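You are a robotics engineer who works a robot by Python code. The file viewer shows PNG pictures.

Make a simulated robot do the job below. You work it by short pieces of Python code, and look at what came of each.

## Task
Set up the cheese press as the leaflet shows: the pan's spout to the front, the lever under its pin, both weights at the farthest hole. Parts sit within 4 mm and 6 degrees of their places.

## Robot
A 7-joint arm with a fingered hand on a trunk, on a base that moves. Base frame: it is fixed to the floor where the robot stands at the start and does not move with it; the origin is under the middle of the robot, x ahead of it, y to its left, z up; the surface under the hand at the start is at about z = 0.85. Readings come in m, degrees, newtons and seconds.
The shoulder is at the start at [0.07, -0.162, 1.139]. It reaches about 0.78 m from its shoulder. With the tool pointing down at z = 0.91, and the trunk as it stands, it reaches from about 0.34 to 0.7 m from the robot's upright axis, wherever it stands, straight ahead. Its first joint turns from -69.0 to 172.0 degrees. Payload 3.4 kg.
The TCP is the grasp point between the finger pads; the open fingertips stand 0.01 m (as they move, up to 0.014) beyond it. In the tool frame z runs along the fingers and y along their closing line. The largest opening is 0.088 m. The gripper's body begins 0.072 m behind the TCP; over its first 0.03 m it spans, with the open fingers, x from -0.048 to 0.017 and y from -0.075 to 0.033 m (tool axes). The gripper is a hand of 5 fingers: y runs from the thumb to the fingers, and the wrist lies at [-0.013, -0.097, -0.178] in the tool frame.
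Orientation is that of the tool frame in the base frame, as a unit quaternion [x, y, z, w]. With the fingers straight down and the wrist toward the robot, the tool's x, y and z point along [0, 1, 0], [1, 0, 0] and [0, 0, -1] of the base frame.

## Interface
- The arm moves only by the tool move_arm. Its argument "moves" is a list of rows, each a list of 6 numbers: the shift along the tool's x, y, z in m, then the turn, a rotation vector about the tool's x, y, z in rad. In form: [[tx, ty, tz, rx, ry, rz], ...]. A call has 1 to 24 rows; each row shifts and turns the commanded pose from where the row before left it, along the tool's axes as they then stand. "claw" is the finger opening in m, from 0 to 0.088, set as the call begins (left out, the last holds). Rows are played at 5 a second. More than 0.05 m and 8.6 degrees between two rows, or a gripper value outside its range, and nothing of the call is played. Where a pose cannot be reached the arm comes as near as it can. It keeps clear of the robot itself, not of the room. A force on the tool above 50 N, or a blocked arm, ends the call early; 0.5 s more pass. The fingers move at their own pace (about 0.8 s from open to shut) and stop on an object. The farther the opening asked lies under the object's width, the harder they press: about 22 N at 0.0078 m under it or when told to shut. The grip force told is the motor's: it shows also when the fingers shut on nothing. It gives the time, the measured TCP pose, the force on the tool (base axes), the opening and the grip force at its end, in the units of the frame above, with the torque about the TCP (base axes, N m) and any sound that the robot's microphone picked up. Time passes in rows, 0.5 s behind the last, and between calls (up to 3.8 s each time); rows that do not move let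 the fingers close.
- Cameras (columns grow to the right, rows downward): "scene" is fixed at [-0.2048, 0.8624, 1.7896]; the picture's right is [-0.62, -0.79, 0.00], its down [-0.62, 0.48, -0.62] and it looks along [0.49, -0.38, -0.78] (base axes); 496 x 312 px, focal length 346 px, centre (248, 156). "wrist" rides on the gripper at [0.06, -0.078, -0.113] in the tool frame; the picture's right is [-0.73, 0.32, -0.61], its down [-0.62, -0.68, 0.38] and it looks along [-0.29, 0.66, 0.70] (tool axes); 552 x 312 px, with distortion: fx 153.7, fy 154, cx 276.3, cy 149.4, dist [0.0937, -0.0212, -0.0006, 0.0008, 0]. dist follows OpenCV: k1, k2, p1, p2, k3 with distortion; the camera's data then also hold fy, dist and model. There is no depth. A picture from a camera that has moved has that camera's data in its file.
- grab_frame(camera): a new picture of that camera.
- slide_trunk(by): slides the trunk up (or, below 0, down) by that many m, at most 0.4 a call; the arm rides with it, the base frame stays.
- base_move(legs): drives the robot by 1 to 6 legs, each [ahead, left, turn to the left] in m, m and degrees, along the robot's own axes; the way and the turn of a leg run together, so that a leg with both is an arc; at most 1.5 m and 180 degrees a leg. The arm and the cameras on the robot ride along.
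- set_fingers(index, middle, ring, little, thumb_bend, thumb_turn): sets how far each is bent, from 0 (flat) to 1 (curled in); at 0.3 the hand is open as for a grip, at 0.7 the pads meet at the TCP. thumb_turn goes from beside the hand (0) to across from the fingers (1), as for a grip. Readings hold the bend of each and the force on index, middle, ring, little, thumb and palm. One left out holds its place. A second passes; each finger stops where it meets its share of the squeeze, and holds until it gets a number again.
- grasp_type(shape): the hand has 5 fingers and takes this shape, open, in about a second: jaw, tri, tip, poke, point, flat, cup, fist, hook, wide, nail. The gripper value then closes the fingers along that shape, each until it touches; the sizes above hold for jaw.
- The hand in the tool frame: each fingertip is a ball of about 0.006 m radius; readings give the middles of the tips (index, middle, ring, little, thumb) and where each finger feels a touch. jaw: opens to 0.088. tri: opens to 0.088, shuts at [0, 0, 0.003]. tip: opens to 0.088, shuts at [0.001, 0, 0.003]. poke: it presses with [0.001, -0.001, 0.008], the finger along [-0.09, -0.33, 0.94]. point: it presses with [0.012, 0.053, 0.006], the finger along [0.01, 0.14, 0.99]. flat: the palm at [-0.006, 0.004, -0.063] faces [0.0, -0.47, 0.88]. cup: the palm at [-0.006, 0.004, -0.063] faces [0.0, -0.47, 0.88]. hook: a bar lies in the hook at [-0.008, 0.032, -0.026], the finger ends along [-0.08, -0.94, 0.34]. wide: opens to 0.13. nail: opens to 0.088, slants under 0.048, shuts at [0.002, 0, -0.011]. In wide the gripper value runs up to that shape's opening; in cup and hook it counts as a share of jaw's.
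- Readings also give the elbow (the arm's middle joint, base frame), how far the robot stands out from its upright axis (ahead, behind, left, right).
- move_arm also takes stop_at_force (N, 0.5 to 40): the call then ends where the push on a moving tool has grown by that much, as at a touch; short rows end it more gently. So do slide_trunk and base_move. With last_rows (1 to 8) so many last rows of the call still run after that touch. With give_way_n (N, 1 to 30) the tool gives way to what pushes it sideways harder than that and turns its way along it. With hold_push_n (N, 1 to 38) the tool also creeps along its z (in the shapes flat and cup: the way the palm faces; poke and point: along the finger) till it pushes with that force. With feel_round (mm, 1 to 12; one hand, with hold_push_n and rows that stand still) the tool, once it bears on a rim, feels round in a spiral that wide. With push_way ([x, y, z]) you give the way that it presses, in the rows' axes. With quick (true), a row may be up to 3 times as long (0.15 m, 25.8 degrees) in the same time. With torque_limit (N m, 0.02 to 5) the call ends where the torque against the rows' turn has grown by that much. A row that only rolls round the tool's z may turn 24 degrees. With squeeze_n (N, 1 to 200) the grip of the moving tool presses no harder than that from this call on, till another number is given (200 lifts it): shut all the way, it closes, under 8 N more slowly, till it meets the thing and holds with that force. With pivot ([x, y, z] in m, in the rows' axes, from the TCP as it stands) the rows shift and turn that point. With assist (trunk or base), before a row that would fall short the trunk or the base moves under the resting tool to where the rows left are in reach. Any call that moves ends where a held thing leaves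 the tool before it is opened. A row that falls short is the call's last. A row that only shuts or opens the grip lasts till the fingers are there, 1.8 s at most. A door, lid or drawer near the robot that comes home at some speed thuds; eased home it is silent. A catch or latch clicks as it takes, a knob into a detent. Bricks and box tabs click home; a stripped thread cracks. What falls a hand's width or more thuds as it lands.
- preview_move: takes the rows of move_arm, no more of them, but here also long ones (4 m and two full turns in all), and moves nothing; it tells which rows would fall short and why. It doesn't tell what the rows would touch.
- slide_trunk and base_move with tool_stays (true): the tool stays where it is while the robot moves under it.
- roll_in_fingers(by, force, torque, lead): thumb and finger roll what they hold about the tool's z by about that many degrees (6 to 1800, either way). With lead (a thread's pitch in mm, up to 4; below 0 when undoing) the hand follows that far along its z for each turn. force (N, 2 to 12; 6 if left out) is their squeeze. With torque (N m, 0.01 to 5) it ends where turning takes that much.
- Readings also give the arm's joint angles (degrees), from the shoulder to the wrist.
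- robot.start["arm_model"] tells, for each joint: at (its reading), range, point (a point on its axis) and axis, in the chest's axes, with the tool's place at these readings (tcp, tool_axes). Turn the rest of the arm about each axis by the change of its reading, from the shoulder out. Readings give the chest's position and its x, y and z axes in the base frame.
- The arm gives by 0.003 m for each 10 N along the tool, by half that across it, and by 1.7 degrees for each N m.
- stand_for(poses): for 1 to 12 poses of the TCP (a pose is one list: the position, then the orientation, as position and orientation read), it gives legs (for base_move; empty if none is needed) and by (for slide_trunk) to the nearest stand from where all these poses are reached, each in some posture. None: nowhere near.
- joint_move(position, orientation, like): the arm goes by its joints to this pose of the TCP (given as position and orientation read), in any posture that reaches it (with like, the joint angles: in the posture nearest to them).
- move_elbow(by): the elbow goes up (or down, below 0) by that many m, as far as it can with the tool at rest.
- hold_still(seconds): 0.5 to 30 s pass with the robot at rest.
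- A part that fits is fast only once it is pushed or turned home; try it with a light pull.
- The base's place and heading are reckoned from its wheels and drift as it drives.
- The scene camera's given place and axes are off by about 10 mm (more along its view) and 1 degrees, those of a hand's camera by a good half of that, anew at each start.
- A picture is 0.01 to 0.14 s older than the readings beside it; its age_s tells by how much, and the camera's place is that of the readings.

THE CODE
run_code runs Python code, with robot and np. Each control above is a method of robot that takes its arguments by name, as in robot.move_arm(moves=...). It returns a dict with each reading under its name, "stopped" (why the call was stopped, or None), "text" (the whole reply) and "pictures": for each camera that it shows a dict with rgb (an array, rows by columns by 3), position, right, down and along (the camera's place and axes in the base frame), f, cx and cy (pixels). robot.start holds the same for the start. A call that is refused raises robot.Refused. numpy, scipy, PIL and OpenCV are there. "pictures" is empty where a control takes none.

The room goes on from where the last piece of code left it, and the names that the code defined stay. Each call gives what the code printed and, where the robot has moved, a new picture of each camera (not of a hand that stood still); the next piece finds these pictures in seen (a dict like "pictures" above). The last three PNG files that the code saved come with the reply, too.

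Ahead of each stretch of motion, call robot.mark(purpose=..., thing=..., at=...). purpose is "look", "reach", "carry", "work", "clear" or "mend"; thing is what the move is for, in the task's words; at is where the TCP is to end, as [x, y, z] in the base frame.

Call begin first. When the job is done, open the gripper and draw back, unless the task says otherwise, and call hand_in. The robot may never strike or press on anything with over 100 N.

Request:
begin()

```text
The code runs in /workdir/runs/start0.
time: 0.0
position: [0.5163, 0.1021, 1.1378]
orientation: [0.707, 0.707, -0.001, -0.001]
force: [-0.7, -0.1, -0.8]
wrist_torque: [-0.02, 0.07, 0.0]
width: 0.0876
grip_force: 0.2
shape: jaw
bend: [0.3, 0.3, 0.3, 0.3, 0.3, 0.97]
finger forces: [0.1, 0.1, 0.0, 0.1, 0.0, 0.0]
fingertips: [[0.0044, 0.0491, 0.0017], [-0.0099, 0.0499, 0.0029], [-0.0228, 0.0502, -0.0004], [-0.0357, 0.0481, -0.0161], [0.0002, -0.0498, 0.0011]]
joint angles: [123.3, 4.6, -98.6, 83.6, -92.7, 80.8, -100.5]
elbow: [0.3331, -0.1604, 1.3045]
trunk travel left (down, up): [-0.625, 0.315]
robot x, y, heading: [-0.0001, 0.0038, -0.1]
stands out: [0.579, 0.261, 0.261, 0.261]
chest position: [0.001, -0.0005, 1.1387]
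chest axes: [[1.0, 0.0, -0.0009], [0.0, 1.0, 0.0006], [0.0009, -0.0006, 1.0]]
at 0 s; pictures: scene, wrist
```

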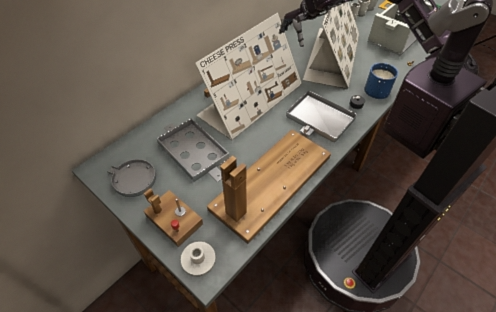

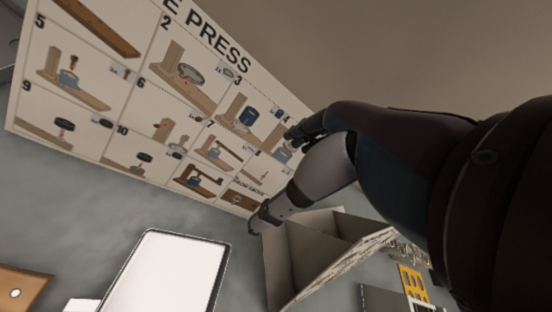

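```python
import numpy as np, cv2
from PIL import Image
st=robot.start
print(st.keys())
for k,v in st['pictures'].items():
    print(k,{a:(b if a!='rgb' else b.shape) for a,b in v.items()})
print(st['arm_model'])
def up(img,name,box=None,s=3):
    if box is not None:
        img=img[box[1]:box[3],box[0]:box[2]]
    Image.fromarray(img).resize((int(img.shape[1]*s),int(img.shape[0]*s)),Image.LANCZOS).save(name)
up(st['pictures']['scene']['rgb'],'scene.png',s=3.5)
up(st['pictures']['wrist']['rgb'],'wrist.png',s=3)
```

```text
dict_keys(['stopped', 'text', 'time', 'position', 'orientation', 'force', 'wrist_torque', 'width', 'grip_force', 'shape', 'bend', 'finger forces', 'fingertips', 'joint angles', 'elbow', 'trunk travel left (down, up)', 'robot x, y, heading', 'stands out', 'chest position', 'chest axes', 'pictures', 'arm_model'])
scene {'position': array([-0.2048,  0.8624,  1.7896]), 'right': array([-0.6151, -0.7884,  0.    ]), 'down': array([-0.616 ,  0.4806, -0.6242]), 'along': array([ 0.4921, -0.3839, -0.7813]), 'f': 345.9, 'cx': 248.0, 'cy': 156.0, 'age_s': 0.03, 'rgb': (312, 496, 3)}
wrist {'position': array([0.4385, 0.1609, 1.2505]), 'right': array([ 0.322 , -0.7261,  0.6075]), 'down': array([-0.6822, -0.6229, -0.3829]), 'along': array([ 0.6565, -0.2912, -0.6959]), 'f': 153.7, 'cx': 276.3, 'cy': 149.4, 'fy': 154.0, 'dist': array([ 0.0937, -0.0212, -0.0006,  0.0008,  0.    ]), 'model': 'radial', 'age_s': 0.049, 'rgb': (312, 552, 3)}
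{'at': [123.29, 4.64, -98.57, 83.6, -92.72, 80.78, -100.53], 'range': [[-66.0, 170.0], [-23.0, 147.0], [-147.0, 147.0], [2.0, 144.0], [-164.0, 164.0], [-81.0, 81.0], [-172.0, 172.0]], 'point': [[0.069, -0.0944, 0.0001], [0.069, -0.161, 0.0002], [0.1461, -0.1684, 0.0509], [0.3304, -0.1577, 0.1671], [0.3737, -0.0821, 0.1812], [0.4164, 0.0902, 0.1778], [0.4495, 0.0902, 0.1339]], 'axis': [[0.0, -1.0, 0.0006], [0.5496, -0.0005, -0.8354], [0.8327, -0.0805, 0.5479], [-0.5334, 0.1491, 0.8326], [0.2406, 0.9704, -0.0197], [-0.7847, 0.1825, -0.5924], [0.6025, -0.0005, -0.7981]], 'slides': [False, False, False, False, False, False, False], 'tcp': [0.5134, 0.1027, 0.0], 'tool_axes': [[0.0001, 1.0, -0.0005], [1.0, -0.0001, 0.0009], [0.0009, -0.0005, -1.0]]}
at 0 s; pictures: scene.png, wrist.png
```

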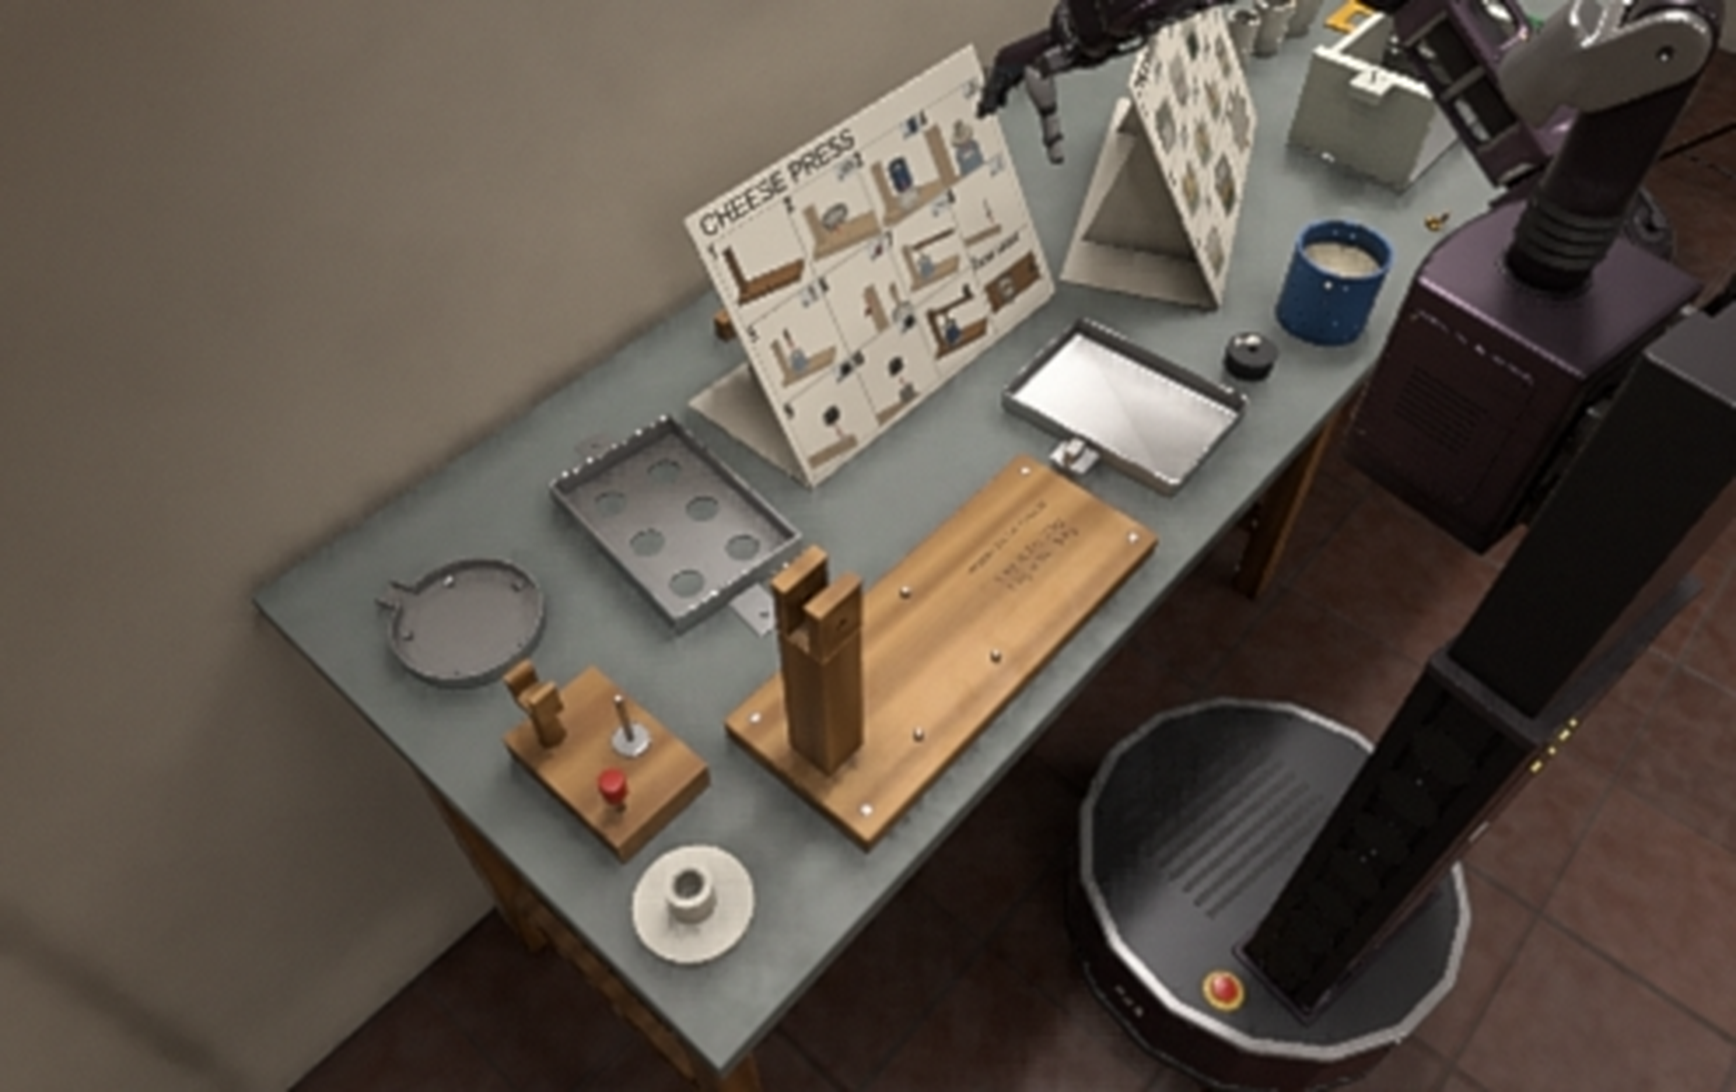

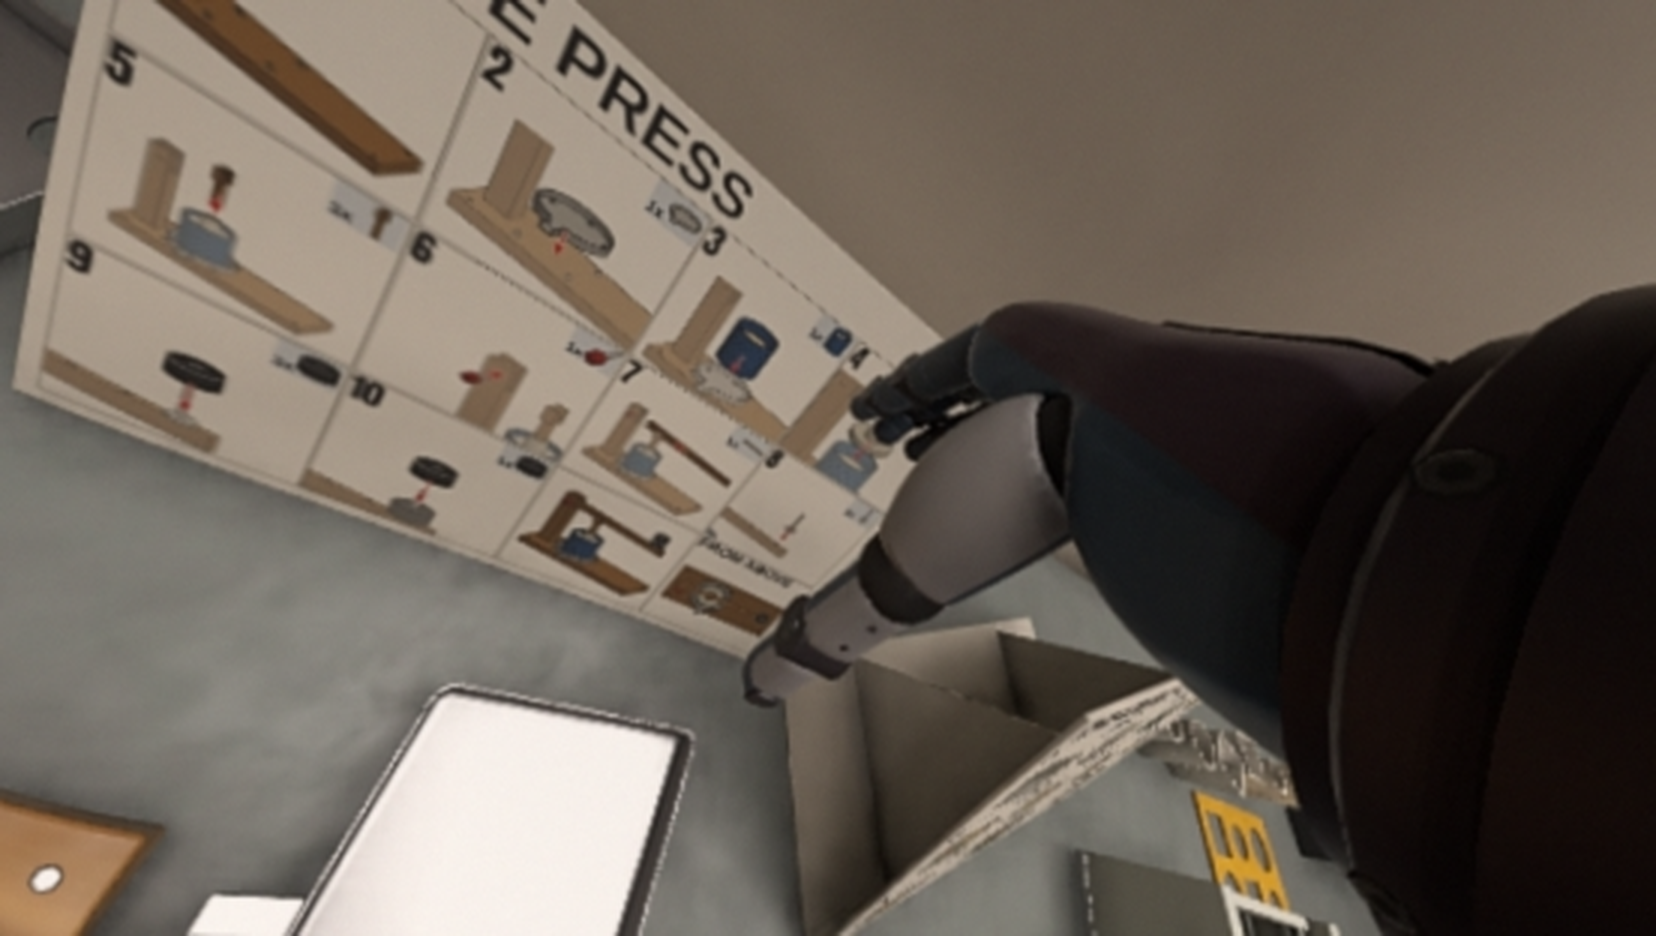

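```python
from scipy.spatial.transform import Rotation as Rot
def camR(c): return np.array([c['right'],c['down'],c['along']]).T
def K(c): return np.array([[c['f'],0,c['cx']],[0,c.get('fy',c['f']),c['cy']],[0,0,1.]])
def D(c): return np.array(c.get('dist',np.zeros(5)),float)
def ray(c,u,v):
    p=cv2.undistortPointsIter(np.array([[[u,v]]],float),K(c),D(c),None,None,(cv2.TERM_CRITERIA_COUNT|cv2.TERM_CRITERIA_EPS,100,1e-9))[0,0]
    d=camR(c)@np.array([p[0],p[1],1]); return d/np.linalg.norm(d)
def onz(c,u,v,z):
    d=ray(c,u,v); o=np.array(c['position']); return o+d*(z-o[2])/d[2]
def proj(c,P):
    P=np.atleast_2d(P).astype(float); q=(P-np.array(c['position']))@camR(c)
    x=q[:,0]/q[:,2];y=q[:,1]/q[:,2];k1,k2,p1,p2,k3=D(c);r2=x*x+y*y
    g=1+k1*r2+k2*r2*r2+k3*r2**3
    xd=x*g+2*p1*x*y+p2*(r2+2*x*x); yd=y*g+p1*(r2+2*y*y)+2*p2*x*y
    Km=K(c); out=np.stack([Km[0,0]*xd+Km[0,2],Km[1,1]*yd+Km[1,2]],1)
    out[(q[:,2]<=0)|(r2>4.3)]=-1e4
    return out
def plane_view(c,o,ex,ey,w,h,res,img=None):
    nx,ny=int(w/res),int(h/res)
    X,Y=np.meshgrid(np.arange(nx)*res,np.arange(ny)*res)
    P=np.array(o)+X[...,None]*np.array(ex)+Y[...,None]*np.array(ey)
    uv=proj(c,P.reshape(-1,3)).reshape(ny,nx,2).astype(np.float32)
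    return cv2.remap(c['rgb'] if img is None else img,uv[...,0],uv[...,1],cv2.INTER_CUBIC)
sc=st['pictures']['scene']; wr=st['pictures']['wrist']
g=robot.grab_frame(camera='scene')
print(g.keys()); g2=g['pictures']['scene']['rgb']
print(np.abs(g2.astype(int)-sc['rgb']).mean())
for n,(u,v) in dict(tl=(253,597),tn=(724,1066),b1=(866,842),b2=(1158,541),b3=(1018,456),b4=(724,723),pan=(465,620),foll=(692,903),mould=(1322,315),w=(1250,362),lf1=(812,487),lf2=(1055,292),blk=(625,855)).items():
    print(n,onz(sc,u/3.5-.5,v/3.5-.5,0.85).round(3))
top=plane_view(sc,[0.95,0.95,0.85],[0,-1,0],[-1,0,0],1.6,0.85,0.001)
Image.fromarray(top).save('top.png')
```

```text
dict_keys(['stopped', 'text', 'taken', 'pictures'])
0.8103158602150538
tl [0.704 0.906 0.85 ]
tn [0.066 0.788 0.85 ]
b1 [0.142 0.596 0.85 ]
b2 [0.217 0.169 0.85 ]
b3 [0.388 0.201 0.85 ]
b4 [0.309 0.626 0.85 ]
pan [0.554 0.757 0.85 ]
foll [0.186 0.739 0.85 ]
mould [ 0.336 -0.233  0.85 ]
w [ 0.334 -0.104  0.85 ]
lf1 [0.487 0.398 0.85 ]
lf2 [ 0.559 -0.014  0.85 ]
blk [0.255 0.76  0.85 ]
at 0 s; pictures: top.png
```

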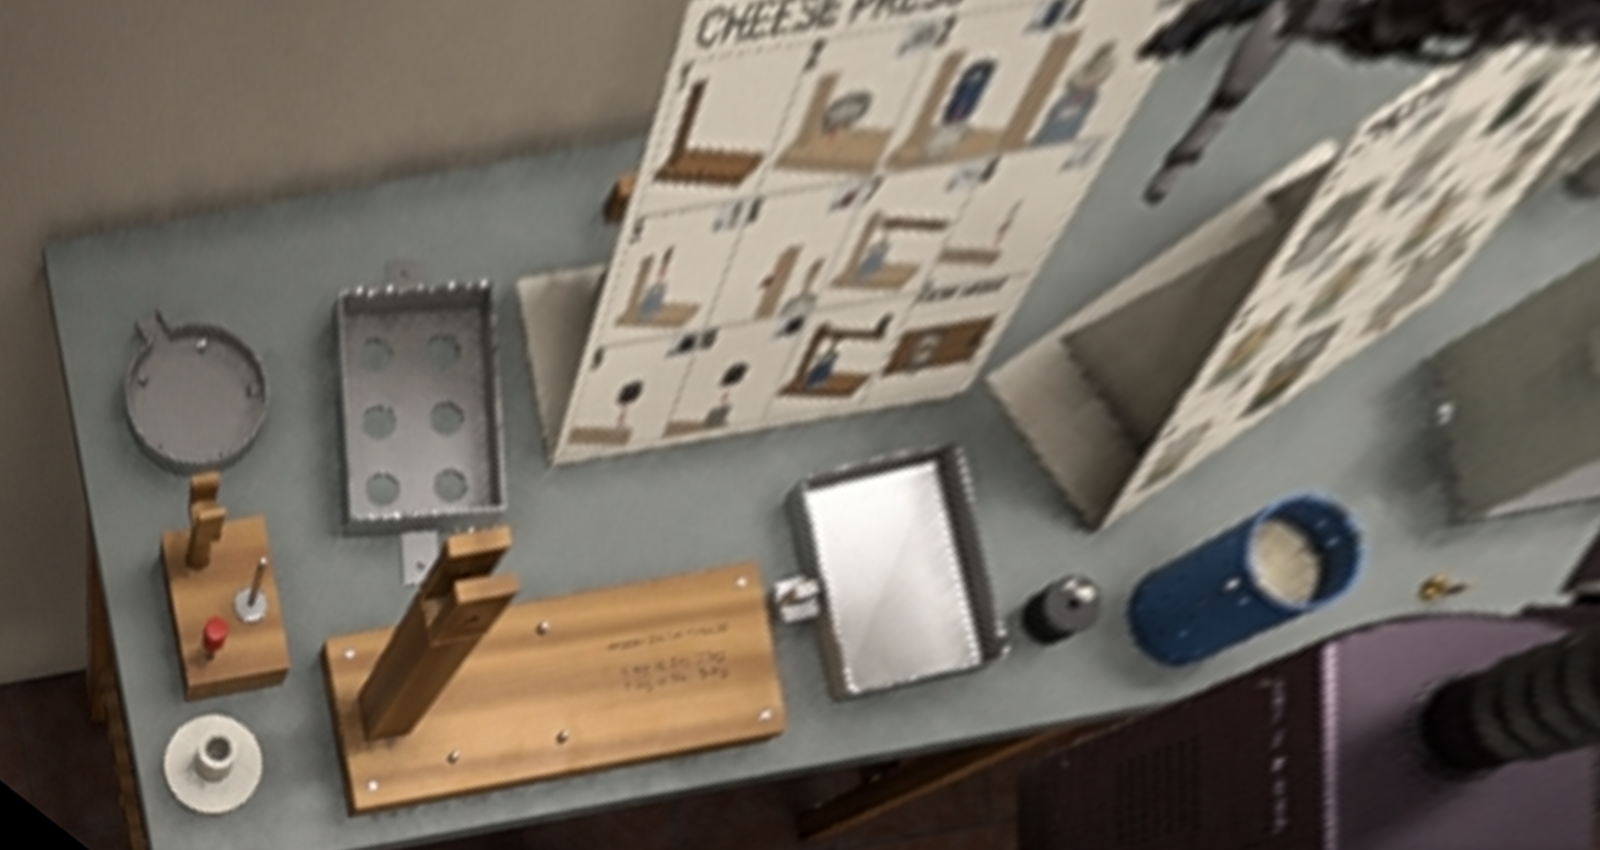

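```python
def avg(cam,n=12):
    fr=[robot.grab_frame(camera=cam)['pictures'][cam] for i in range(n)]
    c=dict(fr[-1]); a=np.mean([f['rgb'].astype(float) for f in fr],0); c['f32']=a; c['rgb']=np.clip(a+.5,0,255).astype(np.uint8); return c
sc0=avg('scene',16); wr0=avg('wrist',16)
def tri(obs):
    A=np.zeros((3,3));b=np.zeros(3)
    for c,u,v in obs:
        d=ray(c,u,v);M=np.eye(3)-np.outer(d,d);A+=M;b+=M@np.array(c['position'])
    P=np.linalg.solve(A,b)
    return P,[ (proj(c,P)[0]-[u,v]).round(1) for c,u,v in obs]
print(tri([(sc0,812/3.5-.5,487/3.5-.5),(wr0,15/3-.5,387/3-.5)]))
print(tri([(sc0,1025/3.5-.5,470/3.5-.5),(wr0,46/3-.5,879/3-.5)]))
A=onz(sc0,812/3.5-.5,487/3.5-.5,0.85);B=onz(sc0,1055/3.5-.5,292/3.5-.5,0.85)
ex=(B-A)/np.linalg.norm(B-A); nrm=np.array([-ex[1],ex[0],0])
d=ray(sc0,684/3.5-.5,217/3.5-.5);o=sc0['position'];t=((A-o)@ex)/(d@ex);C=o+t*d;print(A,B,C,np.linalg.norm(B-A),np.linalg.norm(C-A))
d=ray(sc0,972/3.5-.5,45/3.5-.5);t=((B-o)@ex)/(d@ex);print(o+t*d)
ey=(A-C)/np.linalg.norm(A-C)
im=plane_view(wr0,C-0.02*ex-0.02*ey,ex,ey,0.48,0.38,0.0003)
Image.fromarray(im).save('leafw.png')
im=plane_view(sc0,C-0.02*ex-0.02*ey,ex,ey,0.48,0.38,0.0003)
Image.fromarray(im).save('leafs.png')
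up(sc0['rgb'],'s1.png',(330,0,496,110),s=9)
```

```text
(array([0.49173873, 0.39698439, 0.84634557]), [array([-0.4, -0.2]), array([-0.4,  1.1])])
(array([0.35507231, 0.2225644 , 0.87162302]), [array([0.4, 0. ]), array([ 0. , -1.2])])
[0.48720695 0.3983387  0.85      ] [ 0.55926341 -0.01444946  0.85      ] [0.63444182 0.42404008 1.11047269] 0.4190300724024289 0.3003076534458089
[0.70644327 0.01124231 1.10601221]
at 0 s; pictures: leafw.png, leafs.png, s1.png
```

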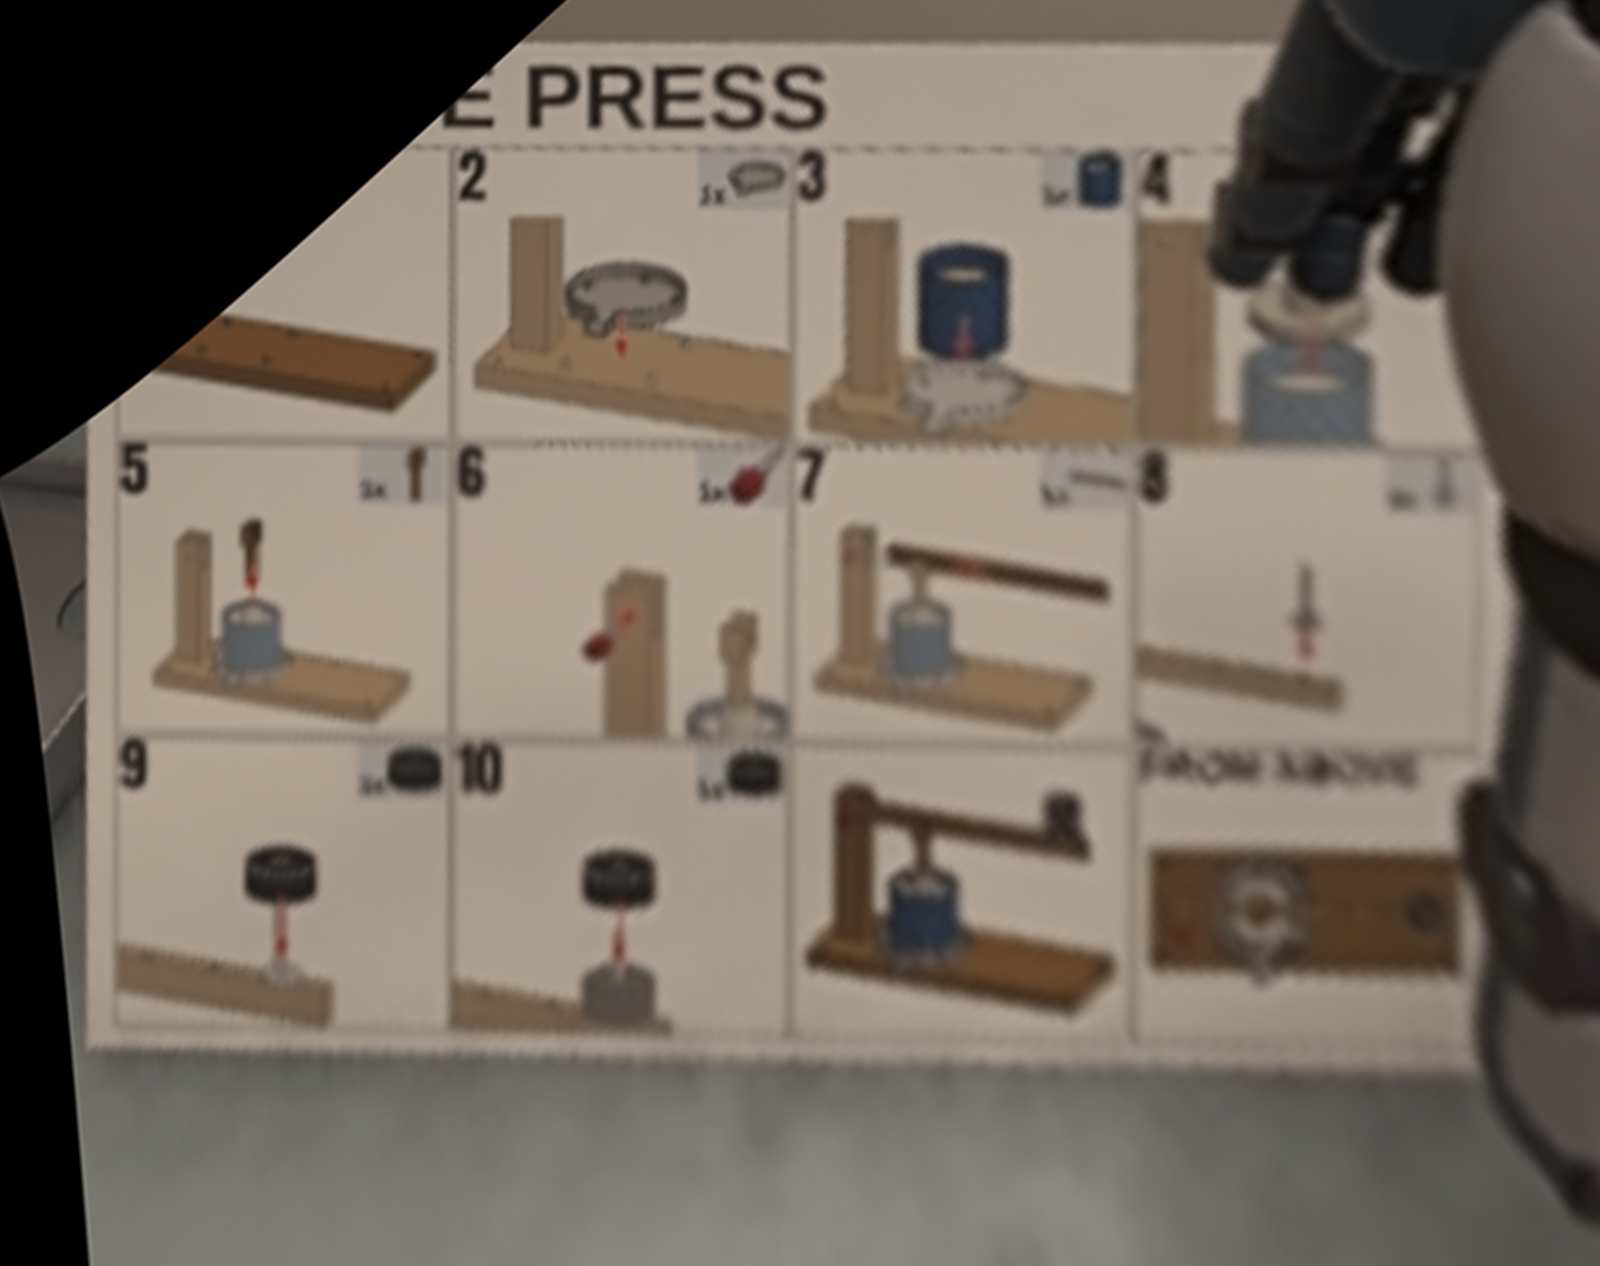

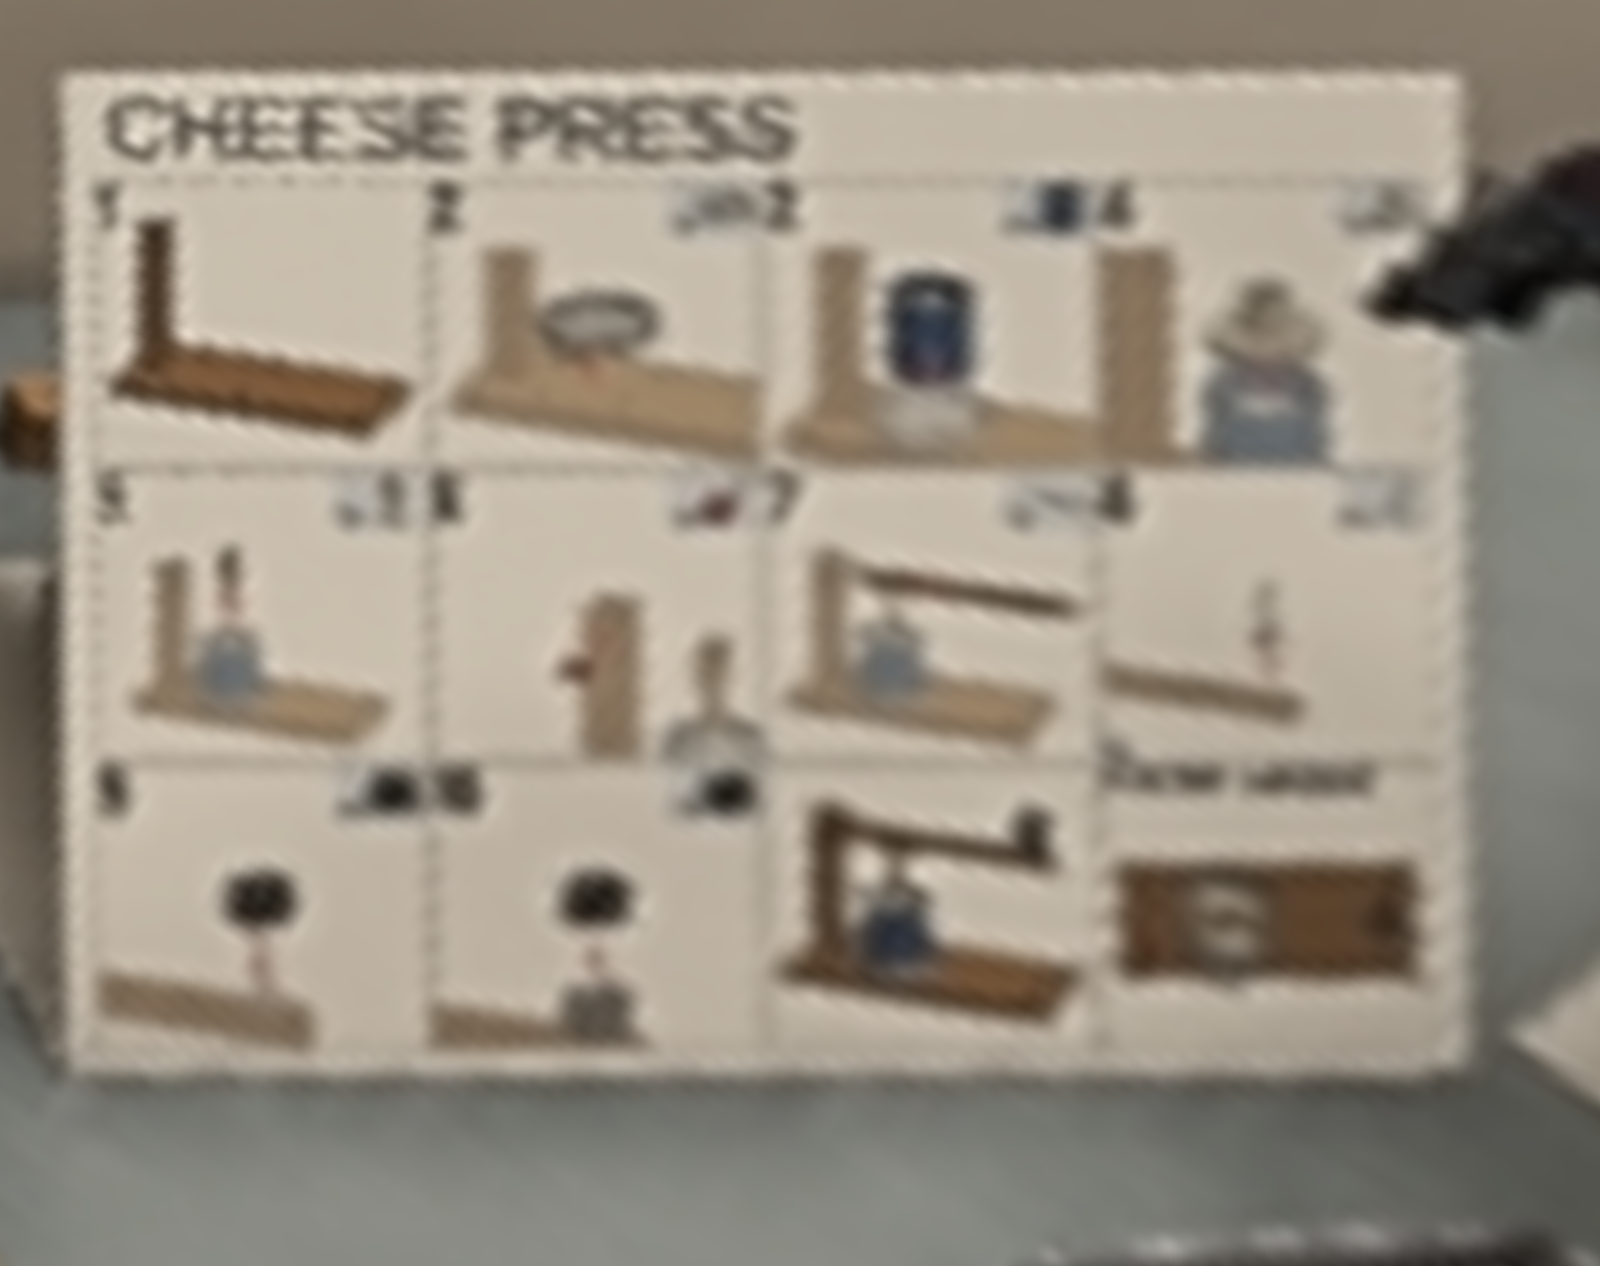

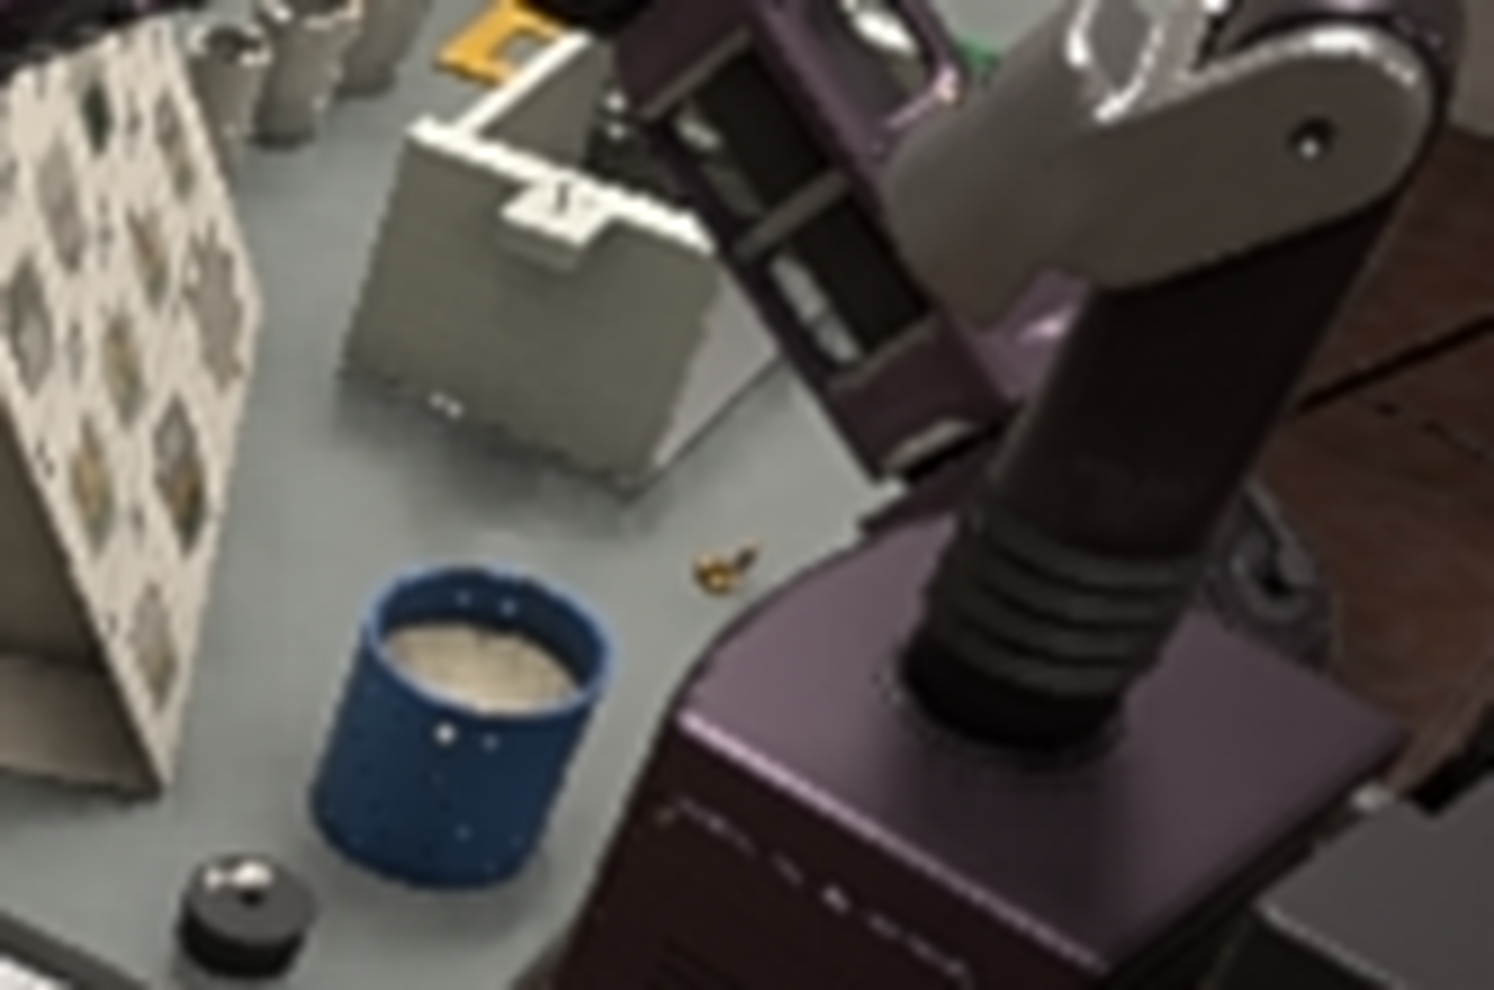

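```python
def show(img,name,box=None,s=6,grid=10,gamma=1.0,pts=None,lines=None):
    if box is None: box=(0,0,img.shape[1],img.shape[0])
    a=img[box[1]:box[3],box[0]:box[2]].astype(np.float32)
    a=cv2.resize(a,None,fx=s,fy=s,interpolation=cv2.INTER_CUBIC)
    a=(255*(np.clip(a,0,255)/255)**gamma).astype(np.uint8).copy()
    T=lambda u,v:(int(round(((u-box[0]+.5)*s-.5)*16)),int(round(((v-box[1]+.5)*s-.5)*16)))
    if grid:
        for u in range(-(-box[0]//grid)*grid,box[2],grid):
            x=T(u,0)[0]//16; cv2.line(a,(x,0),(x,8),(255,255,0),1); cv2.putText(a,str(u),(x-12,20),0,0.4,(255,255,0),1)
            for v in range(-(-box[1]//grid)*grid,box[3],grid): cv2.circle(a,T(u,v),14,(255,255,0),-1,cv2.LINE_AA,4)
        for v in range(-(-box[1]//grid)*grid,box[3],grid):
            y=T(0,v)[1]//16; cv2.line(a,(0,y),(8,y),(255,255,0),1); cv2.putText(a,str(v),(10,y+4),0,0.4,(255,255,0),1)
    if pts is not None:
        for p in pts:
            if p[0]>-1000: cv2.circle(a,T(*p),28,(0,255,0),-1,cv2.LINE_AA,4)
    if lines is not None:
        for L in lines:
            for p,q in zip(L[:-1],L[1:]):
                if p[0]>-1000 and q[0]>-1000: cv2.line(a,T(*p),T(*q),(0,255,0),1,cv2.LINE_AA,4)
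    Image.fromarray(a).save(name)
show(sc0['f32'],'a.png',(100,150,260,285),s=9)
show(sc0['f32'],'b.png',(280,50,440,185),s=9,gamma=0.7)
show(sc0['f32'],'c.png',(100,120,496,312),s=4,gamma=0.5,grid=20)
```

```text
at 0 s; pictures: a.png, b.png, c.png
```

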